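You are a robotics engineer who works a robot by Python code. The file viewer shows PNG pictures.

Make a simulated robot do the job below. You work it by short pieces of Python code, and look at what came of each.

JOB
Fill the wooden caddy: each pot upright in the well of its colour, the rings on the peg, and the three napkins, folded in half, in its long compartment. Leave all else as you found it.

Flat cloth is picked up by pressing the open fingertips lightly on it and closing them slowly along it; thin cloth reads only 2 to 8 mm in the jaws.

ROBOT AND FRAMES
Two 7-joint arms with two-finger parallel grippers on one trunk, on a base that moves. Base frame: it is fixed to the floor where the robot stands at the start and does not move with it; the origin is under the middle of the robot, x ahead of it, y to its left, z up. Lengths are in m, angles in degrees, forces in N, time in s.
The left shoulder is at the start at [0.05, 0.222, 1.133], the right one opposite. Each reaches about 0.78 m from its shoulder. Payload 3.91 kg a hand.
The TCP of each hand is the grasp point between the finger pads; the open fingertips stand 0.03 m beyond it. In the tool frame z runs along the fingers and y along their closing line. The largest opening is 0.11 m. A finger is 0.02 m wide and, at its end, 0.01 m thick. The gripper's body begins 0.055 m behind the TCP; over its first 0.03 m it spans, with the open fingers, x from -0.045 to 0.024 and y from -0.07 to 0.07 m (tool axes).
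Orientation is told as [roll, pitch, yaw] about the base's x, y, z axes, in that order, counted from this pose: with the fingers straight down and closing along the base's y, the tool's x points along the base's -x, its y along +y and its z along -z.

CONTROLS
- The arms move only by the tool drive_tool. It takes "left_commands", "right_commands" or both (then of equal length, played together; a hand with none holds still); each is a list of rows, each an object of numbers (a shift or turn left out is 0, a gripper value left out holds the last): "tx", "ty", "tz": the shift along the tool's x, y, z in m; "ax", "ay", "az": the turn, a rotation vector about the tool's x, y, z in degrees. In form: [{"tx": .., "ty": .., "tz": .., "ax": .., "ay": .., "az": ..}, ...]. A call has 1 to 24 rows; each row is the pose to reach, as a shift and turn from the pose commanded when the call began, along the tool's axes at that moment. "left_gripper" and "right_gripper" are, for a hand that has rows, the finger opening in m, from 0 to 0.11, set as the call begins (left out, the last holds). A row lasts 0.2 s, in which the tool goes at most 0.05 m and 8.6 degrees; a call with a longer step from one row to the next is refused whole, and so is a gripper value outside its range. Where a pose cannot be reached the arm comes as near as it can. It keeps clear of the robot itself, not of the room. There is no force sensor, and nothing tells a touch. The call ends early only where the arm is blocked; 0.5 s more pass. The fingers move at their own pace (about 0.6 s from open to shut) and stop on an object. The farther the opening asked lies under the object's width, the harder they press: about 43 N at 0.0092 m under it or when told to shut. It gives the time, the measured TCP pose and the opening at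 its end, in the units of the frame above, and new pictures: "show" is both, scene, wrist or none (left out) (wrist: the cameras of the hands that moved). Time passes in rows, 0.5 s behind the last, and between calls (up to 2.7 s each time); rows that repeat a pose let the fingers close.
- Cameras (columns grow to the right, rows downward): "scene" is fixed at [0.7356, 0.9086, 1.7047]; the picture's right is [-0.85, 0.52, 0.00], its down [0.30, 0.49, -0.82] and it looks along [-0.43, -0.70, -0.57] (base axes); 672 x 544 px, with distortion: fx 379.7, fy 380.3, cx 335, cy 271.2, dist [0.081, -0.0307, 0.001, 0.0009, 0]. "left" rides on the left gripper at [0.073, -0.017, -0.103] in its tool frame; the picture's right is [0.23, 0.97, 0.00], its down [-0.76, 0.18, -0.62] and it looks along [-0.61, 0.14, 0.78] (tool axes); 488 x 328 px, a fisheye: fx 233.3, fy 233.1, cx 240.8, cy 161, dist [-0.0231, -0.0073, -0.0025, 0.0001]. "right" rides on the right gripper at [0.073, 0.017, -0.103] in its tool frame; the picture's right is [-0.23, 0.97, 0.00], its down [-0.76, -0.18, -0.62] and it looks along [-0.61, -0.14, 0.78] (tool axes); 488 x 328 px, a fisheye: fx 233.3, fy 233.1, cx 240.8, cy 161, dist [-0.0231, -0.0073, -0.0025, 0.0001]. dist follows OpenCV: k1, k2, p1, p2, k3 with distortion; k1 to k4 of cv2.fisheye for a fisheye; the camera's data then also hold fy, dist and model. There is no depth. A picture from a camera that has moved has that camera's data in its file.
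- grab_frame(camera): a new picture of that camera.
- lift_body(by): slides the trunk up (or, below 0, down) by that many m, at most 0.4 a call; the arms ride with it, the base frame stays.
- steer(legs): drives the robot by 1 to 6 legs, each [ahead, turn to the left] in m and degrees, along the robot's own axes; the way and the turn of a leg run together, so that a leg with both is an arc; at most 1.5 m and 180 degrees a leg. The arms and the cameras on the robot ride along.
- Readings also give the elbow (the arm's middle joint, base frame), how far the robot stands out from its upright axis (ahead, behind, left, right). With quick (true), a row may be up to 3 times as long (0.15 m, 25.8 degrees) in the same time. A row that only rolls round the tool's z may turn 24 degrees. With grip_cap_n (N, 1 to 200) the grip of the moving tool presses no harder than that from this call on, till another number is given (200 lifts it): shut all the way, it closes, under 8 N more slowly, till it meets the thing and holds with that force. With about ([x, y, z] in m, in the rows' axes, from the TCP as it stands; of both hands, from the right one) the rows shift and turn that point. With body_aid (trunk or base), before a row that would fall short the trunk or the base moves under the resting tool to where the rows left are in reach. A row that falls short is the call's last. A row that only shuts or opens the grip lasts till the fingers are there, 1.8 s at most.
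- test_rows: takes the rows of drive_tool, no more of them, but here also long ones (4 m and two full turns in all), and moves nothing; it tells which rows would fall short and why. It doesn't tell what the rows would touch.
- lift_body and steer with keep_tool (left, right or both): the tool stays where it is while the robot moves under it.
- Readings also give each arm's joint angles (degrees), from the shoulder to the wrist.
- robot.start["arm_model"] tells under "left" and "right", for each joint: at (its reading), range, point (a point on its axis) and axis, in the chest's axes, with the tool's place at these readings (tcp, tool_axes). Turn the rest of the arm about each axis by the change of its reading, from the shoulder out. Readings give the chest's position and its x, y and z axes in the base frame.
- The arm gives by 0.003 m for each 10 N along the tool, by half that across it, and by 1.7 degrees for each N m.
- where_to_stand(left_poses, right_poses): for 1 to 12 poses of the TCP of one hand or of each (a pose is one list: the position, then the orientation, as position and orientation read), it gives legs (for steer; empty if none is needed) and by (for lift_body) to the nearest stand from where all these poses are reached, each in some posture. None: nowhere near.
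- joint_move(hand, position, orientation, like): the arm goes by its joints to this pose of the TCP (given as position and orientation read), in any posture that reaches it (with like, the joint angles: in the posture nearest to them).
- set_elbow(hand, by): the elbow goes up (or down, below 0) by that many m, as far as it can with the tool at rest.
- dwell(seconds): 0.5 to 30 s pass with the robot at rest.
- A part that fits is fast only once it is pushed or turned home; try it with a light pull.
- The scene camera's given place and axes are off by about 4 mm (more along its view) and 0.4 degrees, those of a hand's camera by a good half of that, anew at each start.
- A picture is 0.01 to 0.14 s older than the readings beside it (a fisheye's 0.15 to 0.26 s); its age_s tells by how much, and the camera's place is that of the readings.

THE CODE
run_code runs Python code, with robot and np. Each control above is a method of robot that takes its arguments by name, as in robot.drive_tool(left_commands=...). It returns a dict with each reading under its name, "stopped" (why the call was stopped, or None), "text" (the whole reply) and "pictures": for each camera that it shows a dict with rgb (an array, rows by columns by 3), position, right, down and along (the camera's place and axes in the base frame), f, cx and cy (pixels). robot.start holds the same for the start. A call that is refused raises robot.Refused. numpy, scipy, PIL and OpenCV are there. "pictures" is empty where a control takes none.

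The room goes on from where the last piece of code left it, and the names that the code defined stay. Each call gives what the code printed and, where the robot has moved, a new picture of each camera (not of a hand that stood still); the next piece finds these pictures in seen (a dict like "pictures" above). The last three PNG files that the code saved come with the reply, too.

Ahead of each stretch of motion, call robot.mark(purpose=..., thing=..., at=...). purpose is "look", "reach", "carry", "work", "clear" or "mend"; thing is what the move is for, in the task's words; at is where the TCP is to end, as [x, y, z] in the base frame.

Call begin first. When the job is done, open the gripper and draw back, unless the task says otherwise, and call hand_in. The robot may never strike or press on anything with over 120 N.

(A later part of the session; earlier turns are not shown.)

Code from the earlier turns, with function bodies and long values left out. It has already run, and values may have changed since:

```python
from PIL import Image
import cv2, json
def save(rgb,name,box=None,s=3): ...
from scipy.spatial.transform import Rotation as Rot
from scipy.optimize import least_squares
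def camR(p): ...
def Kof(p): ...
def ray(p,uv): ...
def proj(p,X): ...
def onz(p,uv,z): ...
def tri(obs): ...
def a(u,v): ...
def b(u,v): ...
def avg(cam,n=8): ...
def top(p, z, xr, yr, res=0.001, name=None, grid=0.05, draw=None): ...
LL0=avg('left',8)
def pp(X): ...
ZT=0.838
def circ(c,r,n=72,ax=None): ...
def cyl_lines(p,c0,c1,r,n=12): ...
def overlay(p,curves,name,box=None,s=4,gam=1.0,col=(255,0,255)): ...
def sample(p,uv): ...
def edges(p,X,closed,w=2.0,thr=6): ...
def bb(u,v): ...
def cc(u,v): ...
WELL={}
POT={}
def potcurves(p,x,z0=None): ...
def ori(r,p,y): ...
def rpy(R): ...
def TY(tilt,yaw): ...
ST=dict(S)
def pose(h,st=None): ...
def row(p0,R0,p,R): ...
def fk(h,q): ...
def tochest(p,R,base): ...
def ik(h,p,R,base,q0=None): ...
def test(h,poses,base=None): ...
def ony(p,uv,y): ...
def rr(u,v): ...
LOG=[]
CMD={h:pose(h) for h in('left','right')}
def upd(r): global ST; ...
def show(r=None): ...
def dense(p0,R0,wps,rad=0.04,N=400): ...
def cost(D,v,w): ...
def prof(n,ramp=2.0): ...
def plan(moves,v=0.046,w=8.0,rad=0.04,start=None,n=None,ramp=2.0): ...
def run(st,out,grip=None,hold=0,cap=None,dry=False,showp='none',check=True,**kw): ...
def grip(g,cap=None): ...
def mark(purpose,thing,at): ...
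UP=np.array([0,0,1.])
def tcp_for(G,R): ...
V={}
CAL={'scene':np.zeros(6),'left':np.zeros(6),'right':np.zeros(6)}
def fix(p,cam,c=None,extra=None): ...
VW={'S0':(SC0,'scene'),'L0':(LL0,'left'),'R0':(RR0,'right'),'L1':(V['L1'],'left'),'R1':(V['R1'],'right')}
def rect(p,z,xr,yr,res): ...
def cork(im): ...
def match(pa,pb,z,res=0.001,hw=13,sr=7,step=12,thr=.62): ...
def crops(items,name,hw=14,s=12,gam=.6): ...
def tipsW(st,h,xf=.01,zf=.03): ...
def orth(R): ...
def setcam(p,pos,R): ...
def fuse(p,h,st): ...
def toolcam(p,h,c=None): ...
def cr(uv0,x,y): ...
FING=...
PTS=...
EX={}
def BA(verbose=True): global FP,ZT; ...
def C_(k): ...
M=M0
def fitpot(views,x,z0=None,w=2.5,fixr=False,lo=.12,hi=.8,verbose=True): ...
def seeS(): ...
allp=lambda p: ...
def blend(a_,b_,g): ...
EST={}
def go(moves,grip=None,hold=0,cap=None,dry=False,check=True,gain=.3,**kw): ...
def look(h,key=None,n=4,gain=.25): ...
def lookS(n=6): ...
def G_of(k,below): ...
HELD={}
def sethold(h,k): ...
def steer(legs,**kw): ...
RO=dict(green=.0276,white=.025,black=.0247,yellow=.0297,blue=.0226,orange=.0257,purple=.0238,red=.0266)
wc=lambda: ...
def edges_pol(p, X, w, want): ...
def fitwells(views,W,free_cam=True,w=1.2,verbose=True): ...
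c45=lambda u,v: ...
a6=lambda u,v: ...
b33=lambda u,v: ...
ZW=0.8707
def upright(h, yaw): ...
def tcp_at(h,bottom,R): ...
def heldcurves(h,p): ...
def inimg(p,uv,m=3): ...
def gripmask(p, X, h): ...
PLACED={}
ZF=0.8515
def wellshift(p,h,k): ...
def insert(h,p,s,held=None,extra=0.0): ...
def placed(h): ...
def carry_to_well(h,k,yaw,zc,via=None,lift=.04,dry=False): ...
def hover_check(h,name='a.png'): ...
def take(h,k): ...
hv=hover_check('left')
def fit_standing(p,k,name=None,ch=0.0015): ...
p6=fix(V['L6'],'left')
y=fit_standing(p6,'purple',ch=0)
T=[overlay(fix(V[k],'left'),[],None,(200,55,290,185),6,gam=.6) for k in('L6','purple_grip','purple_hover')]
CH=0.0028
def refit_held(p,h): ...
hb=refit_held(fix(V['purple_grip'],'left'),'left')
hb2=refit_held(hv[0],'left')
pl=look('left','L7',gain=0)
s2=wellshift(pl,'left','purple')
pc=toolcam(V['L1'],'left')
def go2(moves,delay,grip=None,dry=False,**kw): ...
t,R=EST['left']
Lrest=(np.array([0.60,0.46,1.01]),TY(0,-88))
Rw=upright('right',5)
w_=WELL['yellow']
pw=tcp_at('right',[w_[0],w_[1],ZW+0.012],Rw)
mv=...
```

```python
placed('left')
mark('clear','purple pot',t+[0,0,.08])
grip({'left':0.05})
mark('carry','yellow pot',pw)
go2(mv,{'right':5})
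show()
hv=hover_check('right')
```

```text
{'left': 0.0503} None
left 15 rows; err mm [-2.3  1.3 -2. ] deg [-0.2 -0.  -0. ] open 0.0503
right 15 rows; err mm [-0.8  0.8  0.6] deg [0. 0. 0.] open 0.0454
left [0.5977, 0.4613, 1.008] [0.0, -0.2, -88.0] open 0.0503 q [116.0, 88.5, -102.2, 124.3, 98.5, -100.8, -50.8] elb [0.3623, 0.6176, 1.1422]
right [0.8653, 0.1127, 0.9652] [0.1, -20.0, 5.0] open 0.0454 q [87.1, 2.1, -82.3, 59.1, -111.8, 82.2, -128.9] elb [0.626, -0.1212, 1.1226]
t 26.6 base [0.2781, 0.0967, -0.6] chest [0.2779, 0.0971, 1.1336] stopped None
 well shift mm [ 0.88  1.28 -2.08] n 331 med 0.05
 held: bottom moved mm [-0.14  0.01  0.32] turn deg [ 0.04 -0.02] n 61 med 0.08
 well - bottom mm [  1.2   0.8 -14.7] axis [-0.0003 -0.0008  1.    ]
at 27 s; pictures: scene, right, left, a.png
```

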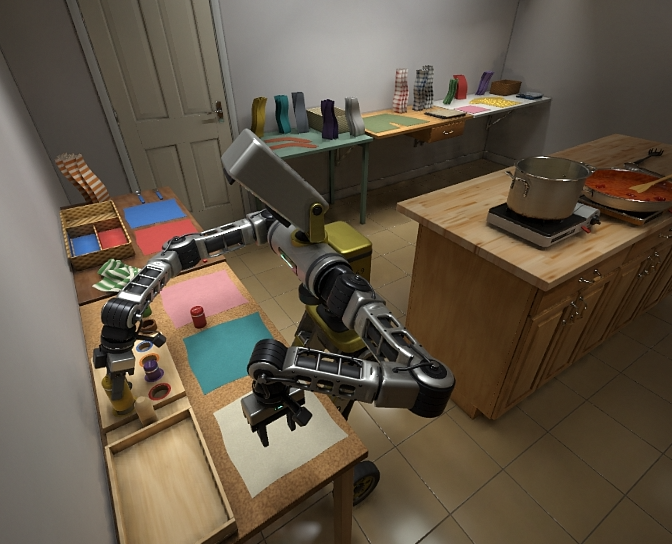

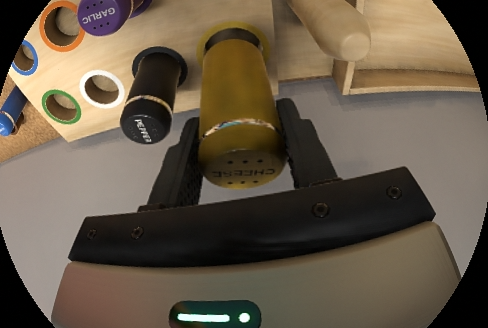

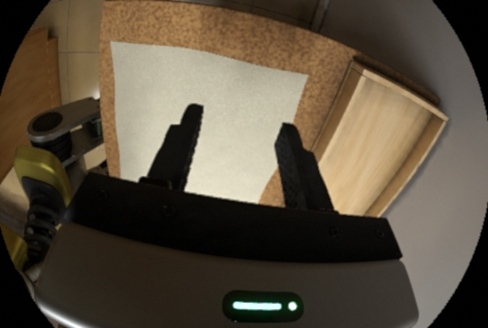

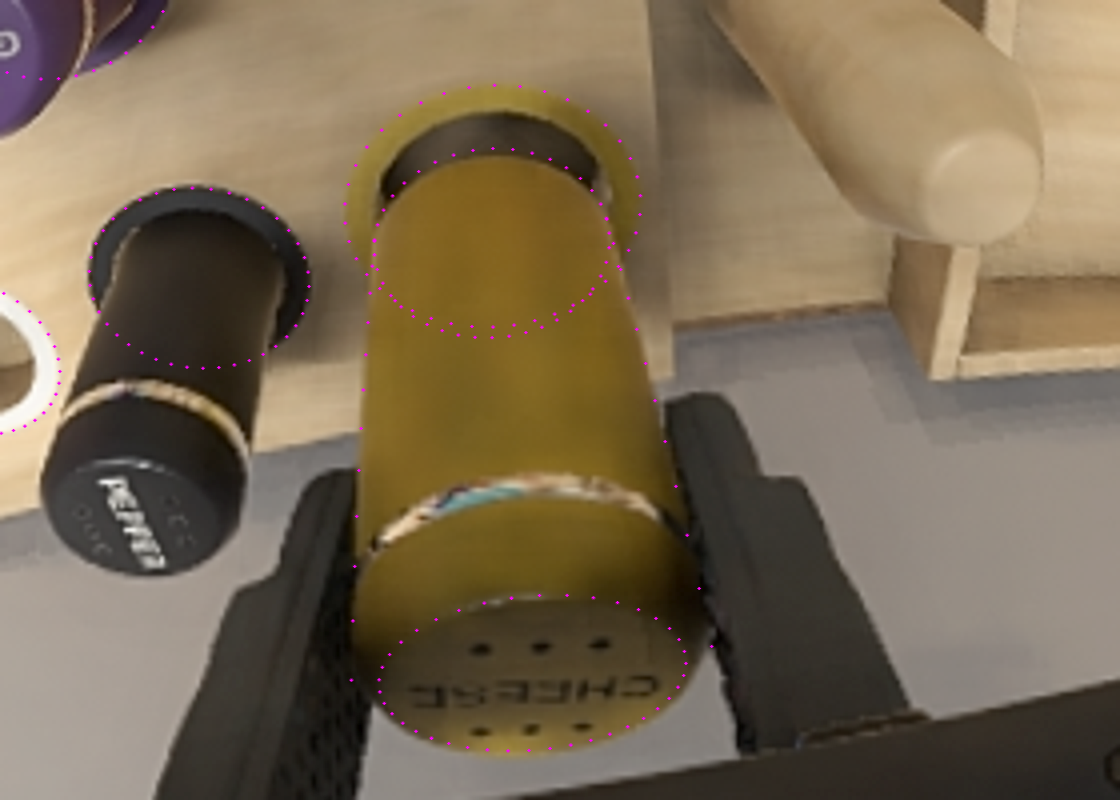

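```python
for k,c in [('L2','left'),('R2','right'),('L3','left'),('R3','right'),('L4','left'),('L6','left'),('purple_hover','left'),('yellow_hover','right')]:
    VW[k]=(V[k],c)
def wellpts(p,h,held=None,placed={}):
    global PLACED
    oh=HELD.get(h); op=PLACED; HELD[h]=held; PLACED=placed
    s=wellshift(p,h,'black') if h!='scene' else np.zeros(3); out=[]
    for i,(kk,w) in enumerate(WELL.items()):
        X=circ(np.array([w[0],w[1],ZW])+s,RO[kk],60); e,n,ok,g=edges(p,X,True,w=1.2,thr=8)
        if h!='scene': ok&=gripmask(p,X,h)
        out+=[np.r_[i,q] for q in e[ok]]
    HELD[h]=oh; PLACED=op; return np.array(out)
Hb=dict(k='black',b=np.array([0.0224,0,0.0735]),ax=np.array([-0.3423,0,-0.9396])); Hp=dict(k='purple',b=np.array([0.014,-.0006,0.057]),ax=np.array([-0.257,0,-0.9664]))
WP={'S0':wellpts(C_('S0'),'scene'),'L3':wellpts(C_('L3'),'left',Hb),'L4':wellpts(C_('L4'),'left',Hb),'R3':wellpts(C_('R3'),'right',HELD['right']),
    'purple_hover':wellpts(C_('purple_hover'),'left',Hp,{'black':PLACED['black']}),'yellow_hover':wellpts(C_('yellow_hover'),'right',HELD['right'],PLACED)}
for ka,kb in [('S0','L2'),('S0','R2'),('L1','L2'),('R1','R2'),('L0','L2'),('R0','R2'),('L0','R2'),('S0','R3'),('R1','R3'),('S0','L6'),('L0','L6'),('L1','L6'),('L3','L6'),('S0','L3'),('L1','R2')]:
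    M[ka,kb]=m=match(C_(ka),C_(kb),ZT,sr=5); print(ka,kb,len(m),(np.median(m[:,6:],0)*1000).round(2) if len(m) else '')
def BA2():
    global ZT,FP,ZW
    keys=[k for k in VW if VW[k][1]!='scene']; nk=len(keys); o=22+6*nk; wk=list(WELL)
    def cray(p,uv): return ray(p,uv)@camR(p)
    R0s={k:camR(p) for k,(p,c) in VW.items()}
    MC={kk:(cray(VW[kk[0]][0],m[:,:2]),cray(VW[kk[1]][0],m[:,2:4])) for kk,m in M.items() if len(m)>=6}
    PC=[[(k,cray(VW[k][0],uv)[0]) for k,uv in o_] for o_ in PTS]
    WC={k:(w[:,0].astype(int),cray(VW[k][0],w[:,1:])) for k,w in WP.items()}
    rob=lambda e: np.sign(e)*np.sqrt(np.log1p(e*e))
    def f(x):
        C={c:x[6*i:6*i+6] for i,c in enumerate(['scene','left','right'])}; E={k:x[22+6*i:28+6*i] for i,k in enumerate(keys)}
        Ps={};Rs={}
        for k,(p,c) in VW.items():
            cc_=C[c]+E.get(k,0); Ps[k]=p['position']+R0s[k]@cc_[:3]; Rs[k]=R0s[k]@cv2.Rodrigues(cc_[3:].copy())[0]
        def hit(k,d,z):
            d=d@Rs[k].T; return Ps[k]+d*((z-Ps[k][2])/d[:,2])[:,None]
        res=[]; W=x[o:o+24].reshape(8,3)
        for (ka,kb),(da,db) in MC.items():
            res.append(rob((hit(ka,da,x[18])-hit(kb,db,x[18]))[:,:2].ravel()/0.0008)*min(1,np.sqrt(60/len(da))))
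        for k,(i,d) in WC.items():
            H=hit(k,d,x[o+24]); dist=np.linalg.norm(H-Ps[k],axis=1)
            res.append(rob((np.linalg.norm(H[:,:2]-W[i,:2],axis=1)-W[i,2])/(dist/VW[k][0]['f']*.35))*.6)
        for o_ in PC:
            A=np.zeros((3,3));b_=np.zeros(3);ds=[]
            for k,d in o_:
                d=Rs[k]@d; w=1/(0.25 if k[0]!='S' else 0.7)**2; Mx=(np.eye(3)-np.outer(d,d)); A+=w*Mx; b_+=w*Mx@Ps[k]; ds.append(Mx)
            X=np.linalg.solve(A,b_)
            for (k,d),Mx in zip(o_,ds):
                v=X-Ps[k]; res.append(rob(Mx@v/np.linalg.norm(v)*VW[k][0]['f']/0.6))
        for h in('left','right'):
            tc=toolcam(LL0,h,C[h]); F=[q for q in FING if q[0]==h]
            res.append(((proj(tc,[[x[19],sg*(op/2+x[21]),x[20]] for _,op,sg,uv in F])-[q[3] for q in F])/.7).ravel())
        res.append([(x[19]-.01)/.002,(x[20]-.03)/.001,x[21]/.002])
        res.append(C['scene']/np.r_[.003,.003,.005,[.005]*3])
        for h in('left','right'): res.append(C[h]/np.r_[.0016,.0016,.0025,[.003]*3])
        for k in keys: res.append(E[k]/np.r_[[.0007]*3,[.0015]*3])
        return np.concatenate(res)
    x0=np.r_[CAL['scene'],CAL['left'],CAL['right'],ZT,FP,np.concatenate([EX.get(k,np.zeros(6)) for k in keys]),np.concatenate([WELL[k] for k in wk]),ZW]
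    r=least_squares(f,x0,x_scale=.001,max_nfev=25); x=r.x
    for i,c in enumerate(['scene','left','right']): CAL[c]=x[6*i:6*i+6]; print(c,(CAL[c][:3]*1000).round(1),np.degrees(CAL[c][3:]).round(2))
    for i,k in enumerate(keys): EX[k]=x[22+6*i:28+6*i]; print(k,(R0s[k]@EX[k][:3]*1000).round(1),np.degrees(EX[k][3:]).round(2))
    for i,k in enumerate(wk): WELL[k]=x[o+3*i:o+3*i+3]; RO[k]=WELL[k][2]
    ZT=x[18];FP=x[19:22];ZW=x[o+24]; print(ZT,ZW,FP,r.cost,len(r.fun)); print(WELL)
BA2()
```

```text
well shift mm [ 0.22  0.15 -0.13] n 599 med 0.04
 well shift mm [0.66 1.87 0.44] n 471 med 0.09
 well shift mm [0.18 0.09 0.03] n 620 med 0.04
 well shift mm [0.88 1.7  0.03] n 376 med 0.04
 well shift mm [ 0.62  1.42 -1.8 ] n 329 med 0.06
S0 L2 107 [-0.33  1.54]
S0 R2 71 [ 0.08 -0.16]
L1 L2 203 [-0.18  1.51]
R1 R2 146 [-0.2  -0.21]
L0 L2 106 [-0.23  1.55]
R0 R2 108 [-0.92  0.28]
L0 R2 109 [-0.15 -0.5 ]
S0 R3 76 [0.18 1.33]
R1 R3 44 [0.08 0.29]
S0 L6 88 [ 0.83 -1.52]
L0 L6 12 [ 0.42 -1.39]
L1 L6 71 [-0.21 -2.19]
L3 L6 63 [ 1.37 -3.4 ]
S0 L3 119 [-0.15  1.45]
L1 R2 48 [-0.65  0.61]
scene [ 5.1 -1.6 -7. ] [-0.05 -0.18  0.34]
left [-0.1 -0.4 -1. ] [-0.02 -0.05 -0.02]
right [0.6 1.7 5.9] [-0.14 -0.11 -0.  ]
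L0 [-0.1  0.2  0.2] [ 0.05 -0.03 -0.03]
R0 [ 1.   0.4 -0.7] [-0.06 -0.   -0.04]
L1 [0.  0.2 0.1] [ 0.01 -0.02 -0.  ]
R1 [-0.3  0.6  0.3] [ 0.06  0.02 -0.08]
L2 [ 0.1 -0.5 -0.5] [-0.01 -0.07  0.03]
R2 [ 0.9  0.2 -0.7] [ 0.01 -0.03  0.07]
L3 [-0.3  0.1  0.3] [-0.01  0.04  0.  ]
R3 [-0.2 -0.  -0.2] [-0.07  0.01  0.04]
L4 [-0.  -1.1 -0.4] [ 0.02  0.05 -0.15]
L6 [-0.3  1.6 -0.3] [-0.02  0.03  0.12]
purple_hover [-0.3 -1.   0.1] [-0.01 -0.04  0.02]
yellow_hover [-0.4 -0.9  1.6] [-0.02 -0.   -0.04]
0.8402967273087961 0.870727165930409 [0.0084 0.0299 0.0014] 737.2270177385557 7345
{'green': array([ 0.8736, -0.0822,  0.0278]), 'white': array([ 0.8719, -0.0173,  0.0252]), 'black': array([0.8702, 0.0477, 0.0248]), 'yellow': array([0.8684, 0.1126, 0.0299]), 'blue': array([ 0.7939, -0.0841,  0.0227]), 'orange': array([ 0.7922, -0.0193,  0.0259]), 'purple': array([0.7904, 0.0457, 0.0239]), 'red': array([0.7886, 0.1106, 0.0268])}
at 27 s; pictures: none, as the robot has not moved
```

```python
p=fix(V['yellow_hover'],'right'); s=wellshift(p,'right','yellow'); hb=refit_held(p,'right')
insert('right',p,s,hb)
def seated(h):
    k=HELD[h]['k']; p=look(h,k+'_in',gain=0); s2=wellshift(p,h,k)
    print(' seated offset mm',((p['tcp']+p['Rt']@HELD[h]['b']-np.r_[WELL[k][:2],ZW]-s2)*1000).round(1))
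    T=[overlay(fix(V[kk],h),[],None,(160,10,330,205),4,gam=.7) for kk in(k+'_hover',k+'_in')]
    Image.fromarray(np.hstack(T)).save('a.png')
seated('right')
```

```text
well shift mm [ 0.4   0.9  -1.87] n 327 med 0.02
 held: bottom moved mm [0.57 0.   0.33] turn deg [ 0.04 -0.03] n 61 med 0.08
 correction mm [  0.9   0.8 -14.5]
right 5 rows; err mm [-0.2 -0.2  1.1] deg [ 0.1 -0.  -0. ] open 0.0454
 well shift mm [ 0.52  1.43 -5.21] n 301 med 0.03
 seated offset mm [  0.1  -0.7 -14.9]
at 28 s; pictures: scene, right, a.png
```

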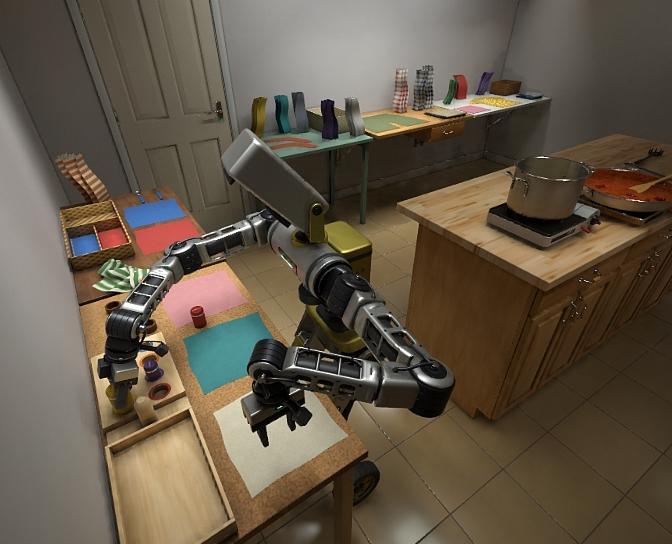

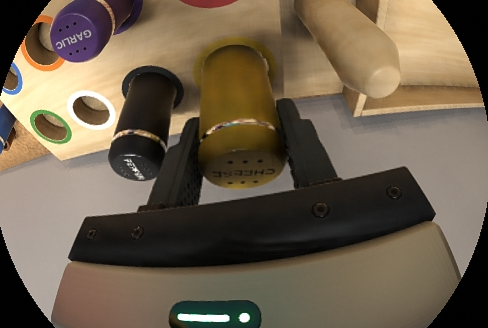

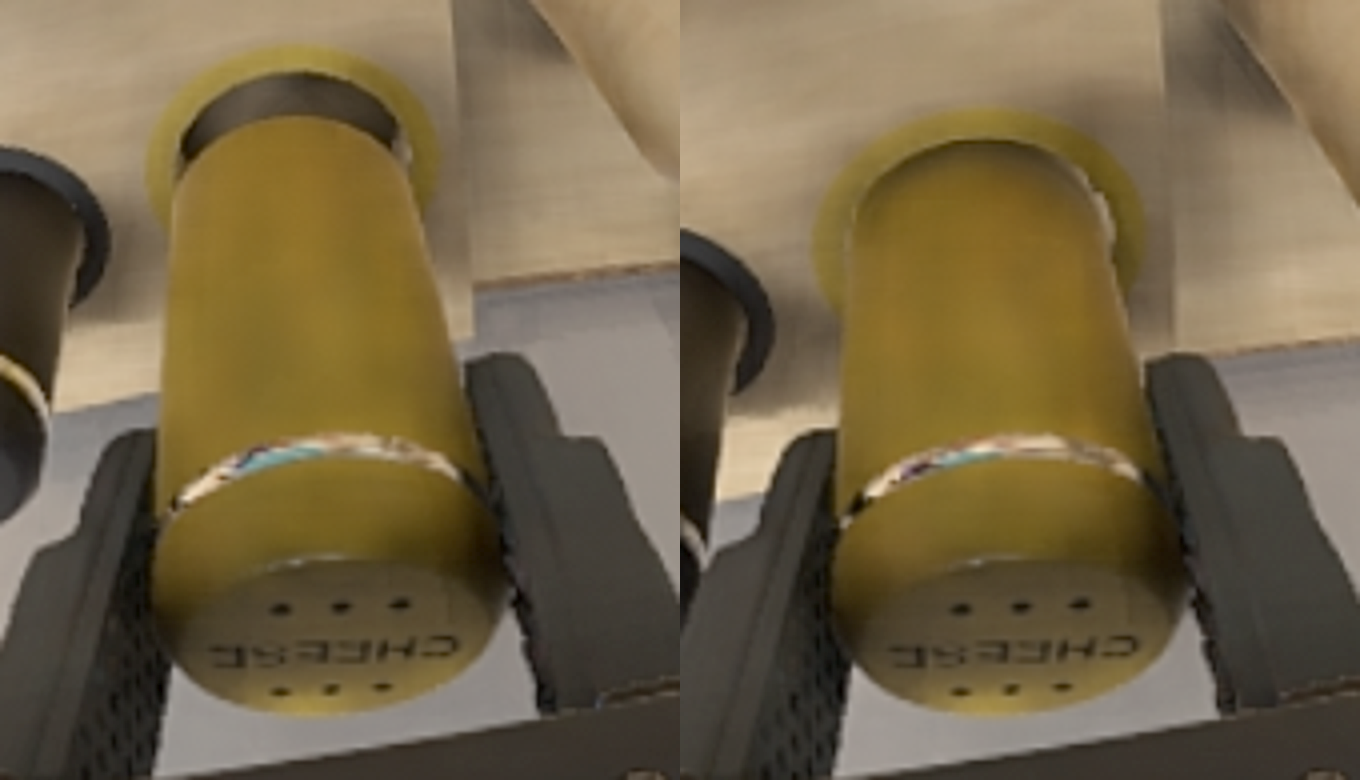

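```python
g=robot.grab_frame(camera='right'); print(g['text'],g['taken'])
p=look('right','tmp',gain=0); s2=wellshift(p,'right','yellow')
print(np.abs(p['rgb'].astype(int)-V['yellow_in']['rgb']).mean(), V['yellow_in']['age_s'],p['age_s'])
overlay(p,[circ(np.r_[w[:2],ZW]+s2,RO[kk],40) for kk,w in WELL.items()]+potcurves(p,PLACED['black']+np.r_[s2[:2],0,0],ZF+s2[2])+potcurves(p,PLACED['purple']+np.r_[s2[:2],0,0],ZF+s2[2]),'a.png',(0,0,330,200),4.4,gam=.8)
show()
```

```text
taken 
 well shift mm [ 0.51  1.43 -5.22] n 301 med 0.03
0.49398782153805143 0.203 0.203
left [0.5976, 0.4612, 1.008] [0.0, -0.2, -87.9] open 0.0503 q [116.0, 88.5, -102.3, 124.3, 98.5, -100.8, -50.7] elb [0.3623, 0.6176, 1.1422]
right [0.8666, 0.1131, 0.9323] [0.1, -20.0, 5.0] open 0.0454 q [84.1, 2.0, -84.1, 58.3, -113.4, 78.9, -128.6] elb [0.6196, -0.121, 1.1053]
t 27.9 base [0.2781, 0.0967, -0.6] chest [0.2777, 0.097, 1.1336] stopped None
at 28 s; pictures: a.png
```

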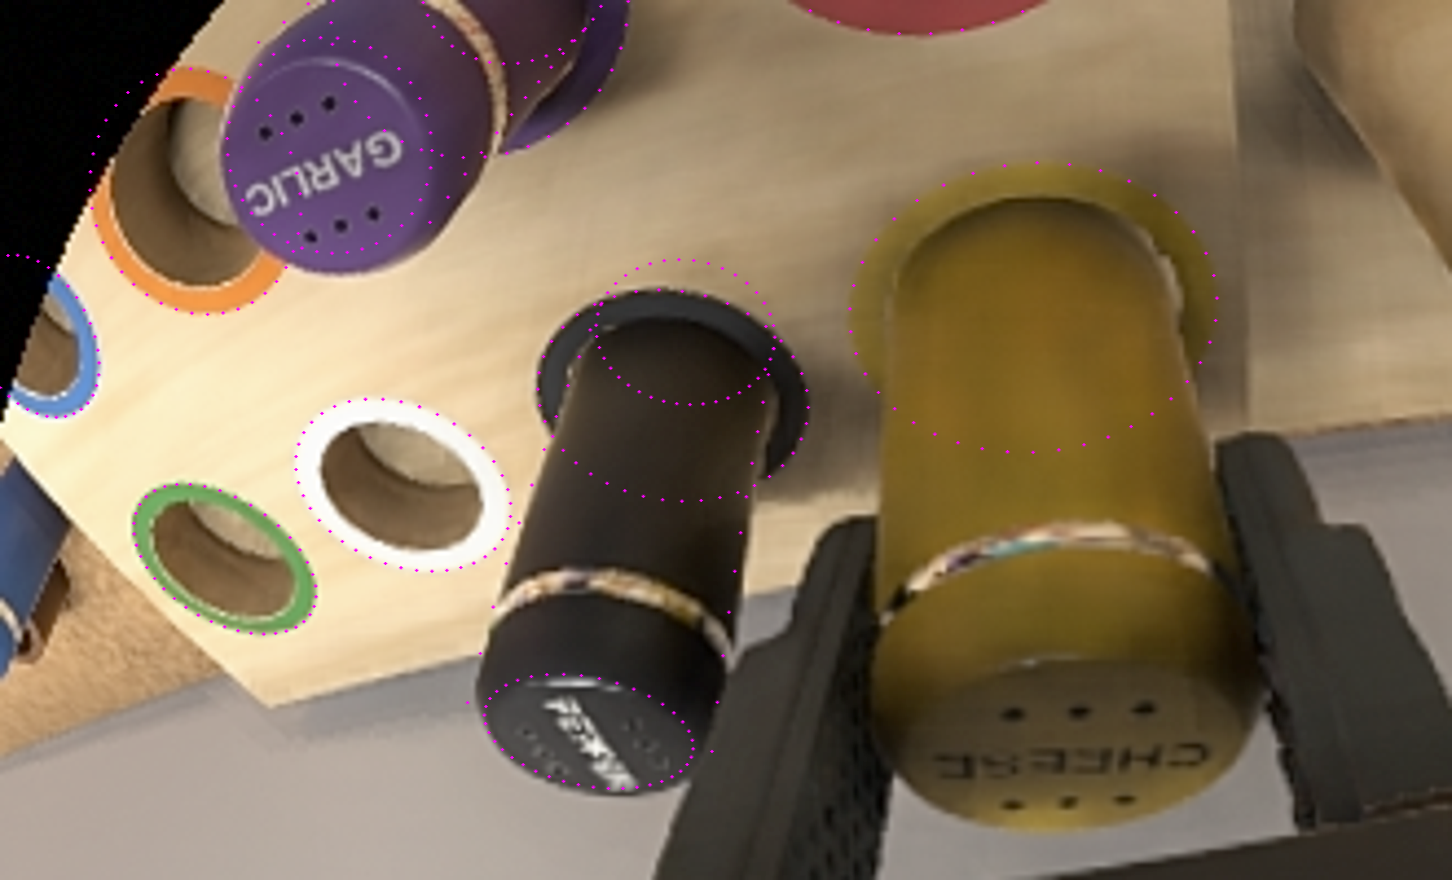

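```python
print(fk('right',[84.1,2.0,-84.1,58.3,-113.4,78.9,-128.6])[0]-fk('right',[87.1,2.1,-82.3,59.1,-111.8,82.2,-128.9])[0])
print([l.split('\n')[0] for l in LOG]); print(LOG[-1])
print(avg('right',1)['position'],p['position'],V['yellow_hover']['position'],V['yellow_in']['position'])
# well depth from the floor edge in the white and green wells
for k in('white','green','orange'):
    w=WELL[k]
    for rin in (POT[k][2]+.001,):
        best=[]
        for z in np.arange(.846,.862,.0005):
            v=w[:2]+s2[:2]-p['position'][:2]; v/=np.linalg.norm(v); th=np.arctan2(v[1],v[0])+np.radians(np.linspace(-25,25,15))
            X=lambda r_:np.c_[w[0]+s2[0]+r_*np.cos(th),w[1]+s2[1]+r_*np.sin(th),np.full(15,z+s2[2])]
            best.append(((sample(p,proj(p,X(rin-.0007)))-sample(p,proj(p,X(rin+.0007)))).mean(),z))
        print(k,max(best))
```

```text
[ 0.0018 -0.0008 -0.0333]
['t: 1.9', 't: 3.2', 't: 6.7', 't: 13.5', 't: 14.9', 't: 17.8', 't: 21.3', 't: 22.6', 't: 26.6', 't: 27.9']
t: 27.9
left_position: [0.5976, 0.4612, 1.008]
left_orientation: [0.0, -0.2, -87.9]
left_opening: 0.0503
left_joint angles: [116.0, 88.5, -102.3, 124.3, 98.5, -100.8, -50.7]
left_elbow: [0.3623, 0.6176, 1.1422]
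right_position: [0.8666, 0.1131, 0.9323]
right_orientation: [0.1, -20.0, 5.0]
right_opening: 0.0454
right_joint angles: [84.1, 2.0, -84.1, 58.3, -113.4, 78.9, -128.6]
right_elbow: [0.6196, -0.121, 1.1053]
right joints allow a turn about the tool's z of: [320.0, -40.0]
trunk travel left (down, up): [-0.375, 0.107]
robot x, y, heading: [0.2781, 0.0967, -0.6]
stands out: [0.613, 0.293, 0.581, 0.293]
chest position: [0.2777, 0.097, 1.1336]
chest axes: [[0.9999, -0.0118, 0.0], [0.0118, 0.9999, 0.0], [0.0, 0.0, 1.0]]
[0.7629 0.1203 1.0038] [0.7684 0.1205 1.0023] [0.7613 0.1201 1.0365] [0.7625 0.1205 1.0039]
white (np.float64(31.30451144667375), np.float64(0.8509999999999994))
green (np.float64(27.104018768739884), np.float64(0.8509999999999994))
orange (np.float64(31.84403111213764), np.float64(0.8509999999999994))
at 28 s; pictures: none, as the robot has not moved
```

```python
ZF=0.851
mark('clear','yellow pot',EST['right'][0])
grip({'right':0.054})
p=look('right','tmp',gain=0); s2=wellshift(p,'right','yellow'); print(ST['t'],ST['right_position'])
T=[overlay(fix(V[kk],'right'),[],None,(160,10,330,205),4,gam=.7) for kk in('yellow_in','tmp')]
Image.fromarray(np.hstack(T)).save('a.png')
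```

```text
{'right': 0.054} None
 well shift mm [0.47 0.88 0.33] n 301 med 0.03
28.4 [0.868, 0.1128, 0.9312]
at 28 s; pictures: scene, right, a.png
```

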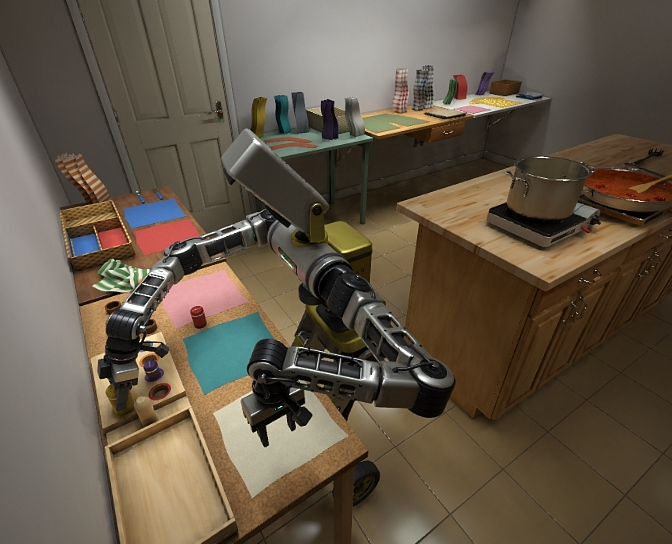

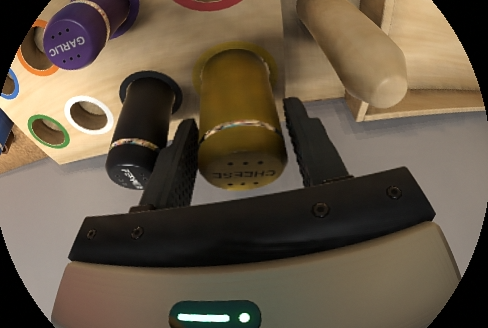

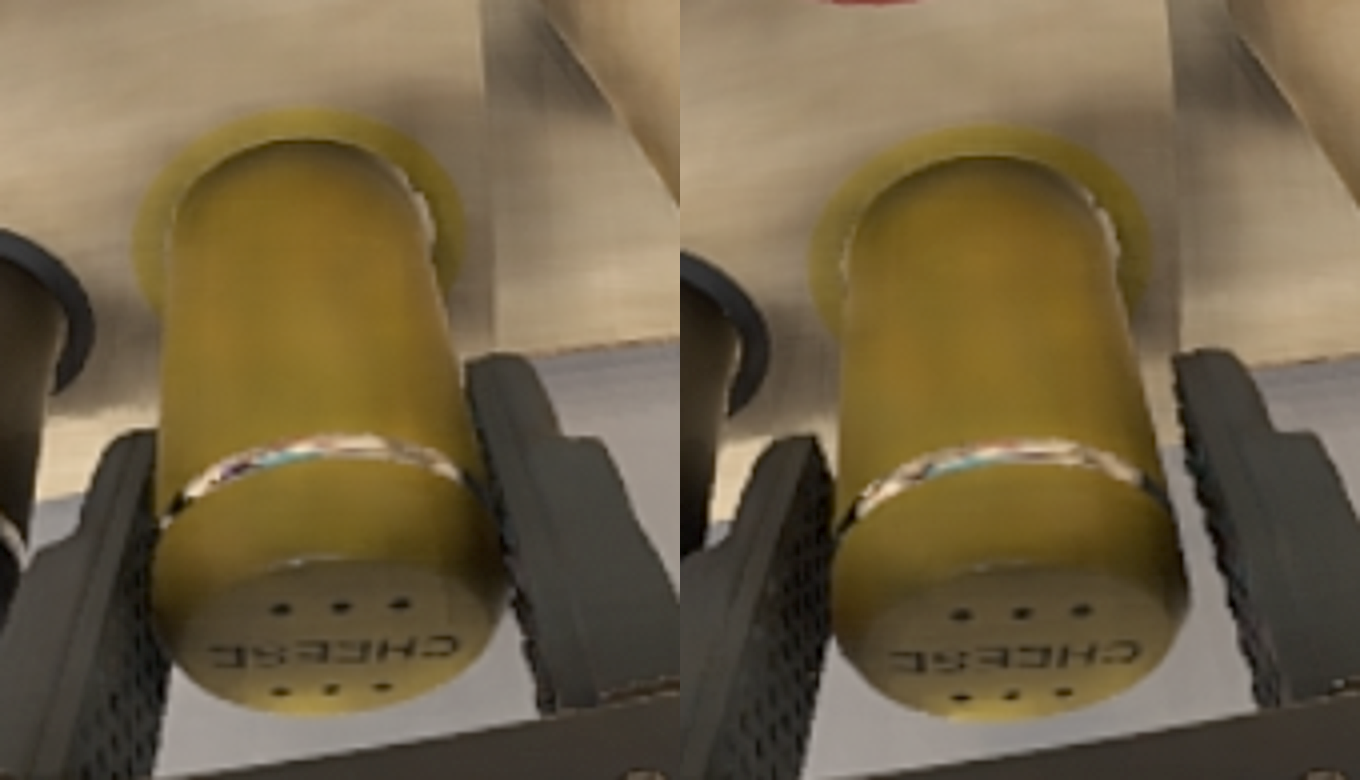

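```python
placed('right')
def reach_pot(h,k,tilt,yaw,below,op,zc=0.995,via=None):
    Rp=TY(tilt,yaw); gp=tcp_for(G_of(k,below),Rp); t,R=EST[h]; d=gp[:2]-t[:2]; d/=np.linalg.norm(d)
    mark('reach',k+' pot',gp)
    wps=[(np.r_[t[:2]+[-.003,0],zc],R)]+(via or [])+[(np.r_[gp[:2]-d*.003,zc],Rp),(gp,Rp)]
    go({h:wps},rad=.035,grip={h:op} if op else None)
    p=look(h,k+'_pre',gain=0)
    overlay(p,potcurves(p,POT[k]),'a.png',(100,0,400,200),4,gam=.8)
reach_pot('right','white',15,40,.02,None,zc=1.0)
show()
```

```text
right 12 rows; err mm [-0.  -0.4 -0.6] deg [ 0.1 -0.2 -0.1] open 0.054
left [0.5978, 0.4613, 1.0077] [0.0, -0.2, -87.9] open 0.0503 q [115.5, 88.6, -102.7, 124.5, 98.0, -100.1, -50.8] elb [0.3576, 0.6141, 1.1471]
right [0.5301, 0.1865, 0.9183] [-0.1, -15.2, 39.9] open 0.054 q [80.2, -1.1, -91.6, 119.9, -114.1, 91.0, -100.4] elb [0.6198, -0.101, 1.0851]
t 31.2 base [0.2781, 0.0967, -0.6] chest [0.2782, 0.0974, 1.1374] stopped None
at 31 s; pictures: scene, right, a.png
```

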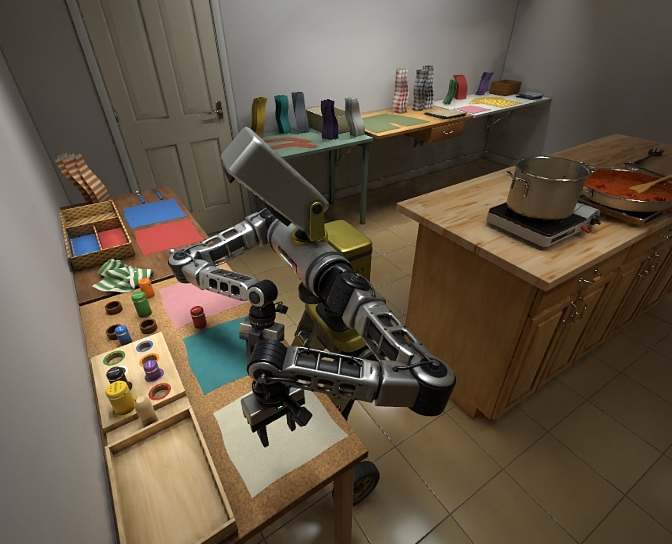

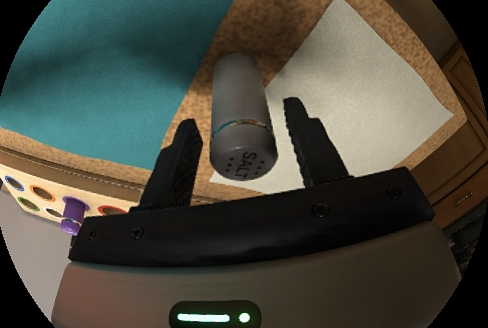

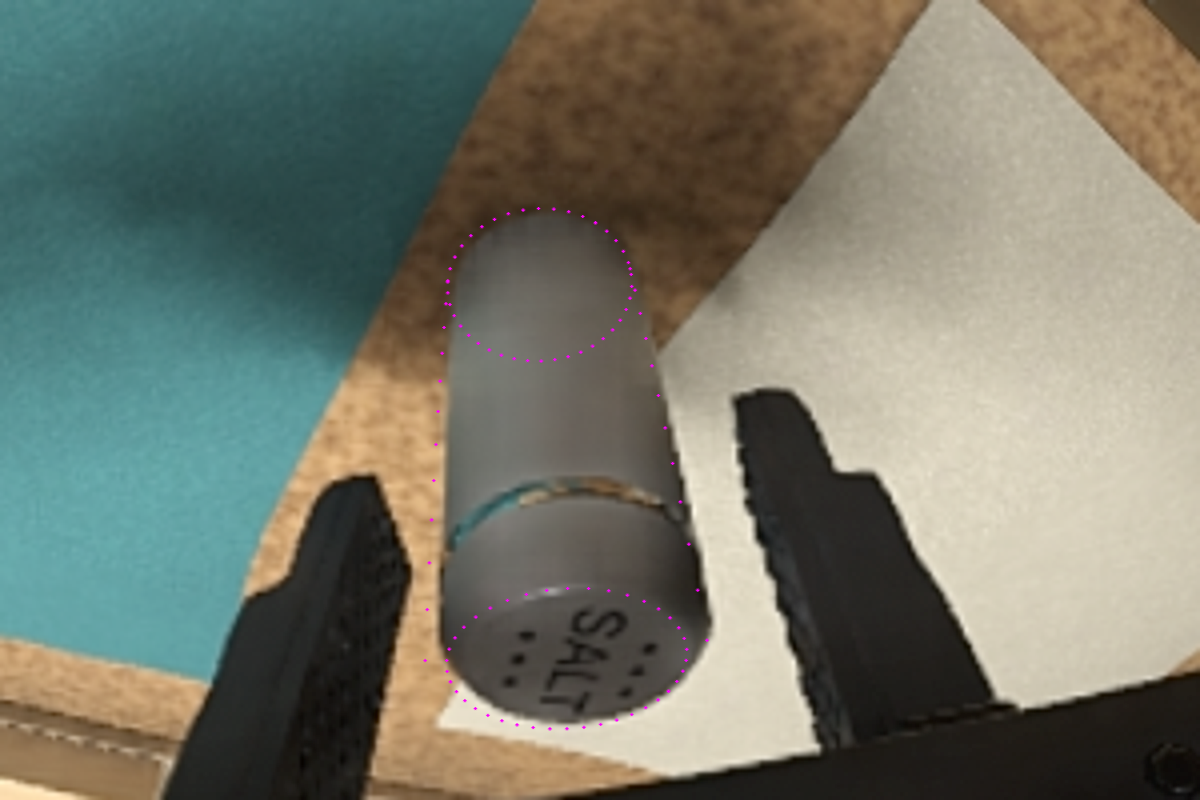

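```python
take('right','white')
carry_to_well('right','white',3,0.94)
hv=hover_check('right')
```

```text
{'right': 0.035} None
right white [0.0178 0.0001 0.0764] [-0.2598 -0.0005 -0.9657]
 held: bottom moved mm [1.25 0.78 0.09] turn deg [-0.05 -0.06] n 61 med 0.04
right 14 rows; err mm [ 2.3  0.7 -1.4] deg [-0.   0.1 -0.1] open 0.0353
 well shift mm [-1.08  0.47 -1.83] n 252 med 0.1
 held: bottom moved mm [-0.08  0.23  0.05] turn deg [-0.09  0.02] n 58 med 0.07
 well - bottom mm [ -1.9  -0.2 -13.3] axis [0.0014 0.0019 1.    ]
at 35 s; pictures: scene, right, a.png
```

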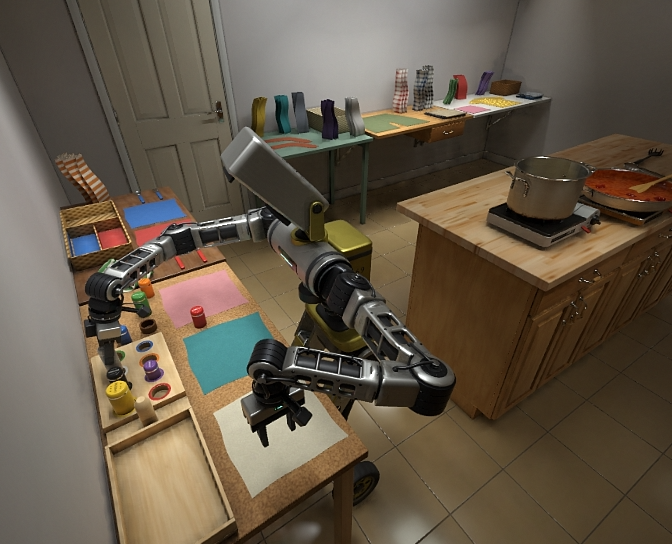

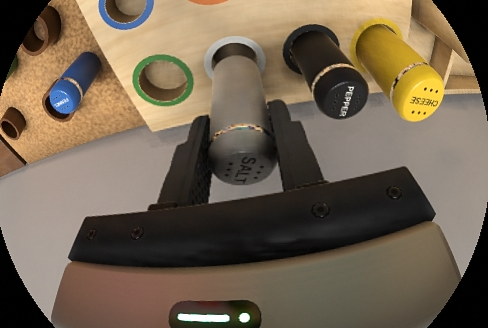

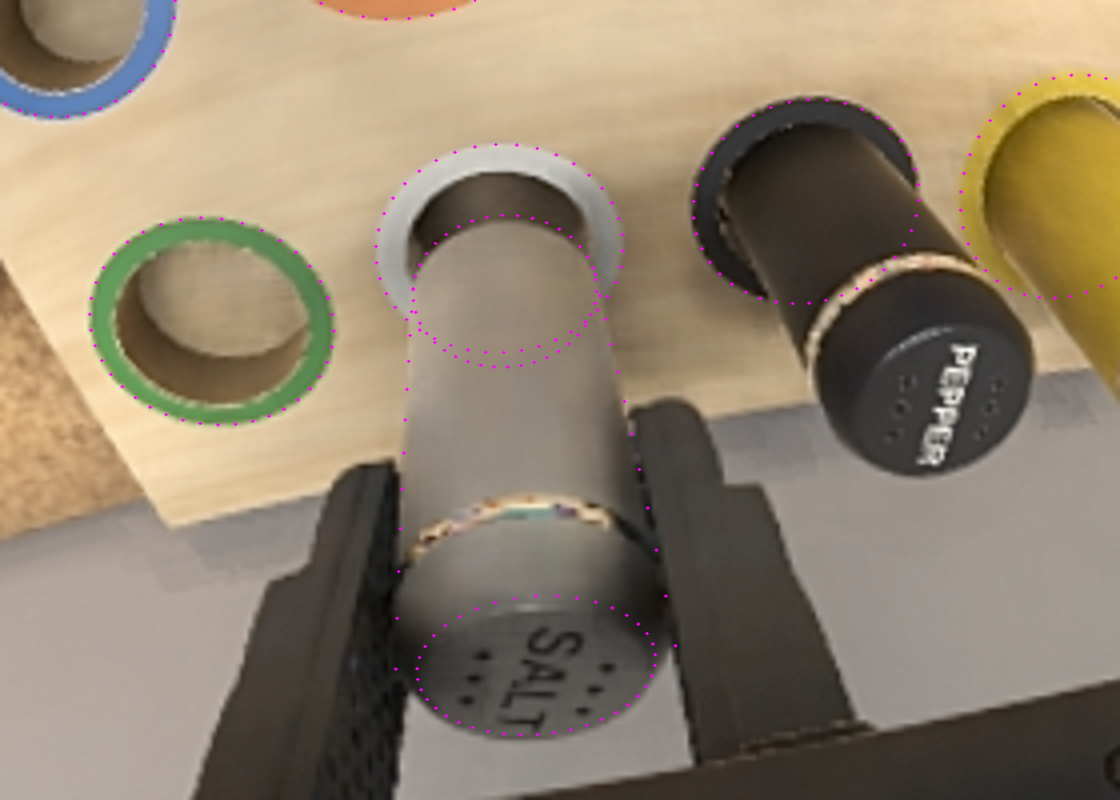

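```python
def put(h,hv,op):
    k=HELD[h]['k']; p,s,hb=hv; s=s.copy(); s[2]=np.clip(s[2],-.0005,.0005)
    insert(h,p,s,hb,extra=-0.0003)
    err=pose(h)[0]-CMD[h][0]; q=look(h,k+'_in',gain=0)
    g=lambda p: cv2.GaussianBlur(np.log(p['rgb'].astype(np.float32).sum(2)+30),(0,0),.8)
    A,B_=g(V[k+'_hover']),g(q); c=cv2.matchTemplate(B_[108:188,214:266],A[118:178,222:258],cv2.TM_CCOEFF_NORMED); i=np.unravel_index(c.argmax(),c.shape)
    print(' slip px',i[0]-10,i[1]-8,'ncc',c.max())
    T=[overlay(fix(V[kk],h),[],None,(160,10,330,205),3,gam=.7) for kk in(k+'_hover',k+'_in')]; Image.fromarray(np.hstack(T)).save('b.png')
    if err[2]>.004 or abs(i[0]-10)>2: raise Exception('check the pot')
    placed(h); mark('clear',k+' pot',EST[h][0]); grip({h:op})
put('right',hv,0.054)
reach_pot('right','red',10,5,.012,0.058,zc=0.99)
```

```text
correction mm [ -1.9  -0.2 -12. ]
right 5 rows; err mm [-0.4  0.9 -1.6] deg [-0.1  0.2 -0. ] open 0.0353
 slip px 0 0 ncc 0.9917985
{'right': 0.0541} None
right 11 rows; err mm [ 1.7 -1.3  2.5] deg [-0.2 -0.2  0.1] open 0.0581
at 40 s; pictures: scene, right, b.png, a.png
```

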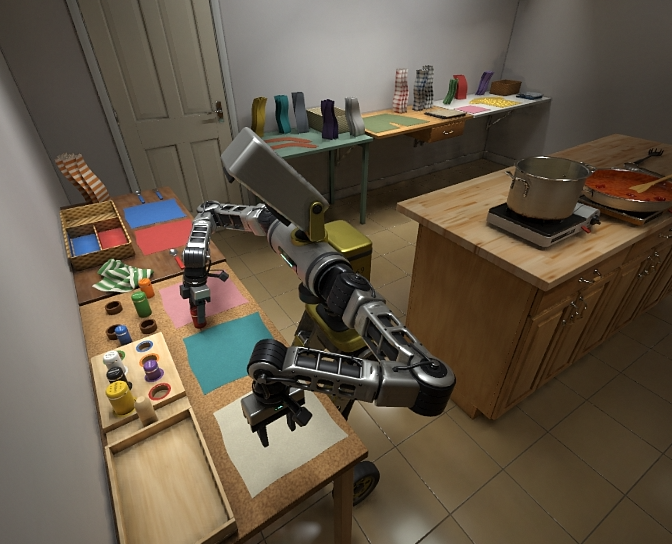

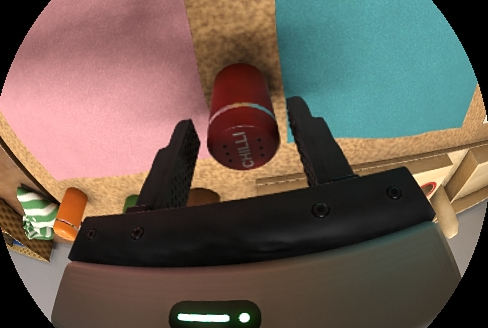

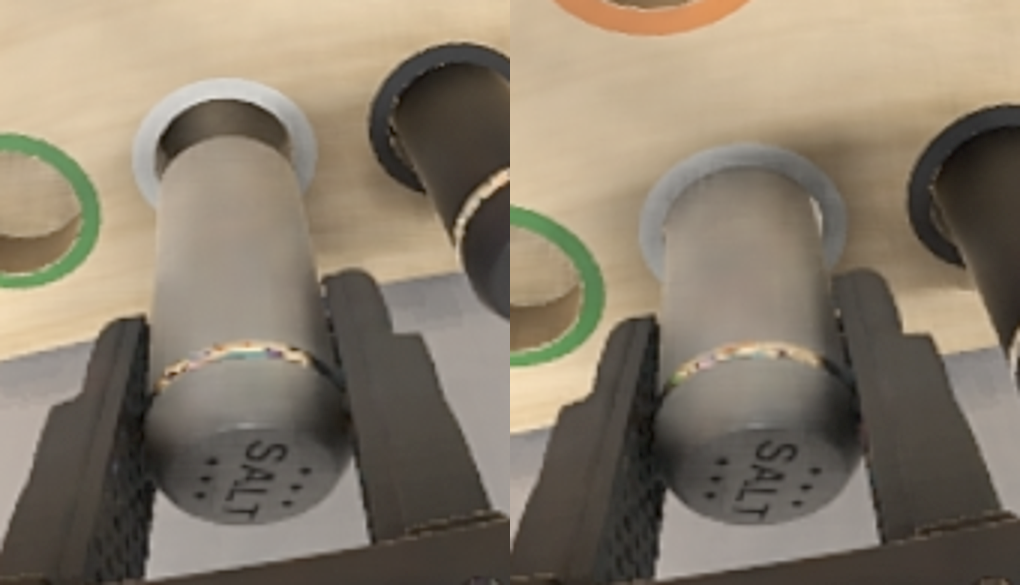

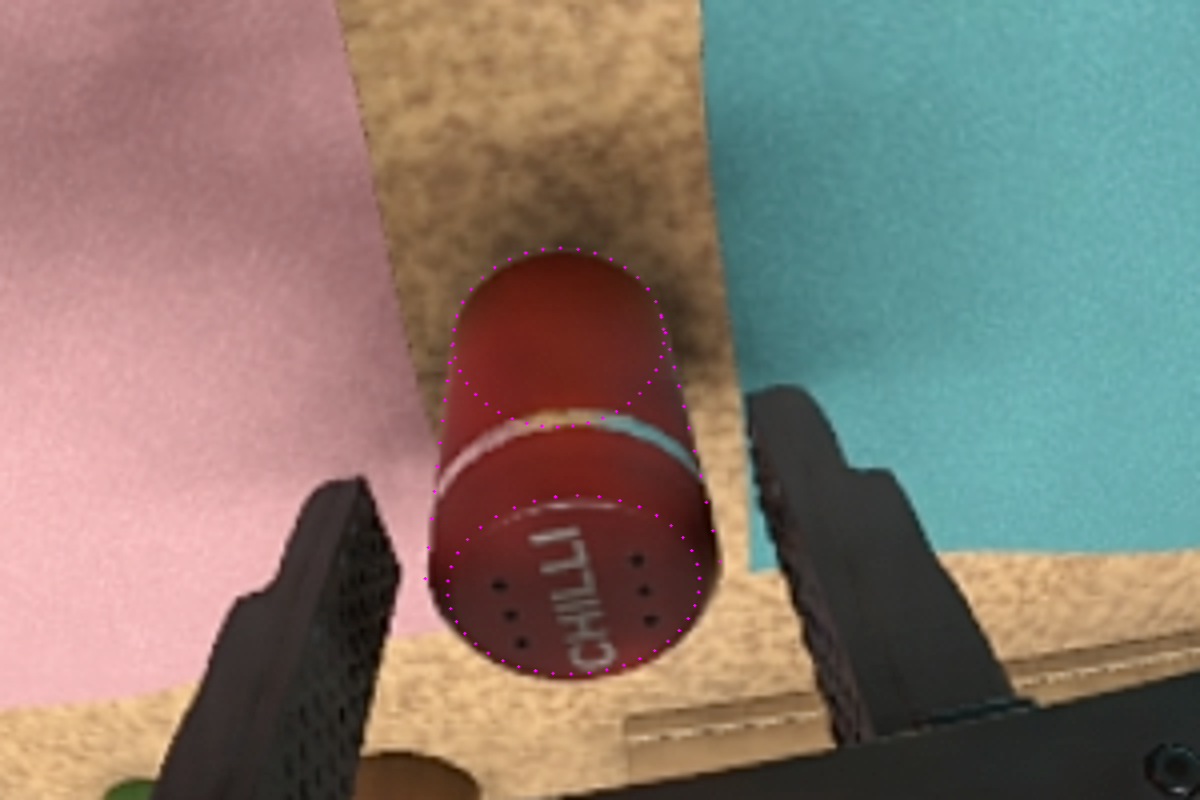

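```python
take('right','red')
carry_to_well('right','red',8,0.932)
hv=hover_check('right')
```

```text
{'right': 0.0393} None
right red [0.0099 0.0005 0.0631] [-0.1747 -0.001  -0.9846]
 held: bottom moved mm [ 1.22 -0.22 -0.24] turn deg [-0.03  0.  ] n 59 med 0.09
right 11 rows; err mm [-1.   0.   0.3] deg [ 0.1 -0.1  0. ] open 0.0393
 well shift mm [ 1.53  1.36 -2.18] n 296 med 0.03
 held: bottom moved mm [-0.3   0.31  0.4 ] turn deg [ 0.06 -0.03] n 57 med 0.1
 well - bottom mm [  2.1   1.  -14.9] axis [-0.0016 -0.0021  1.    ]
at 43 s; pictures: scene, right, a.png
```

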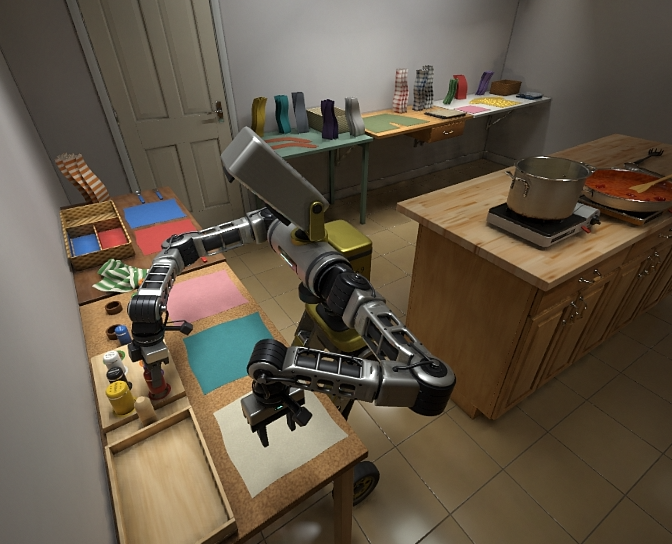

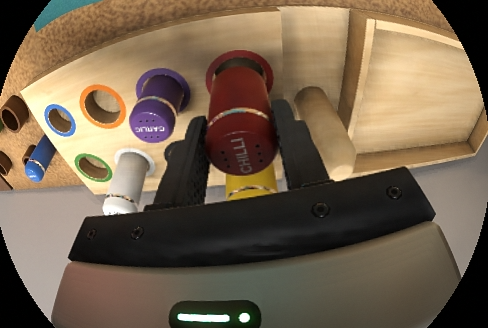

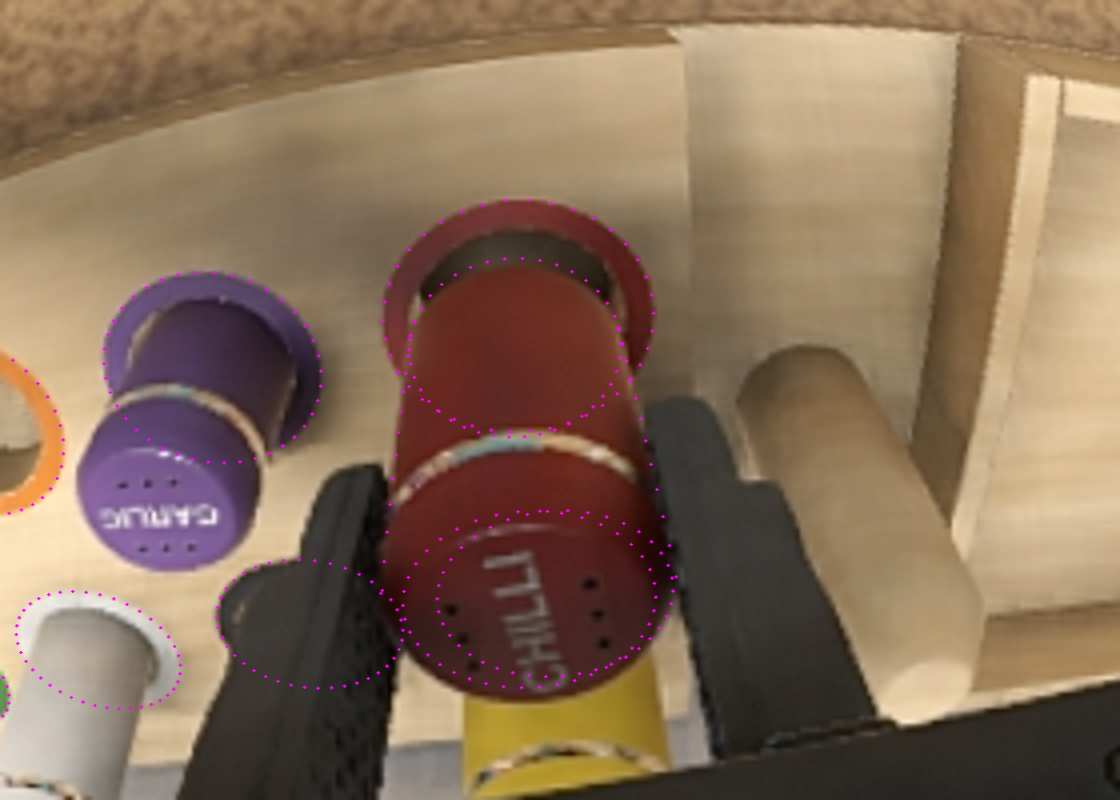

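```python
def wview(key,h):
    # view corrected by the wells it sees
    p=fix(V[key],h); old=HELD.get(h); HELD[h]=None; s=wellshift(p,h,'white'); HELD[h]=old; p=dict(p); p['position']=p['position']-s; p['tcp']=p['tcp']-s; return p
pw_=wview('white_hover','right'); pw2=wview('white_in','right')
print(POT['blue']); POT['blue']=fitpot([C_('S0'),pw_,pw2,C_('L4'),C_('R1')],POT['blue'],hi=.6); print(POT['blue'])
POT['green']=fitpot([C_('S0'),C_('R3'),C_('L1')],POT['green'],hi=.6); POT['orange']=fitpot([C_('S0'),C_('R3'),C_('R1'),C_('L0')],POT['orange'],hi=.6); print(POT['green'],POT['orange'])
put('right',hv,0.052)
reach_pot('right','blue',12,0,.012,None,zc=0.99)
```

```text
well shift mm [-1.06  0.47 -1.81] n 233 med 0.11
 well shift mm [ 0.08  0.13 -4.16] n 263 med 0.11
[ 0.838  -0.1648  0.0154  0.0615]
   n 138 med res 0.11
[ 0.8394 -0.1636  0.0156  0.0615]
   n 82 med res 0.1
code5:13: RuntimeWarning: invalid value encountered in sqrt
  ca=r/d; sa=np.sqrt(1-ca*ca); s=np.linspace(0,1,n)[:,None]
   n 108 med res 0.1
[ 0.7679 -0.2784  0.0206  0.0818] [ 0.7386 -0.3784  0.0185  0.0634]
 correction mm [  2.1   1.  -13.2]
right 5 rows; err mm [-1.3 -1.5  0.6] deg [ 0.1 -0.1 -0. ] open 0.0393
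 slip px 0 0 ncc 0.9864926
{'right': 0.0521} None
right 11 rows; err mm [-1.   0.6 -1.9] deg [ 0.1 -0.1 -0.1] open 0.0521
at 48 s; pictures: scene, right, b.png, a.png
```

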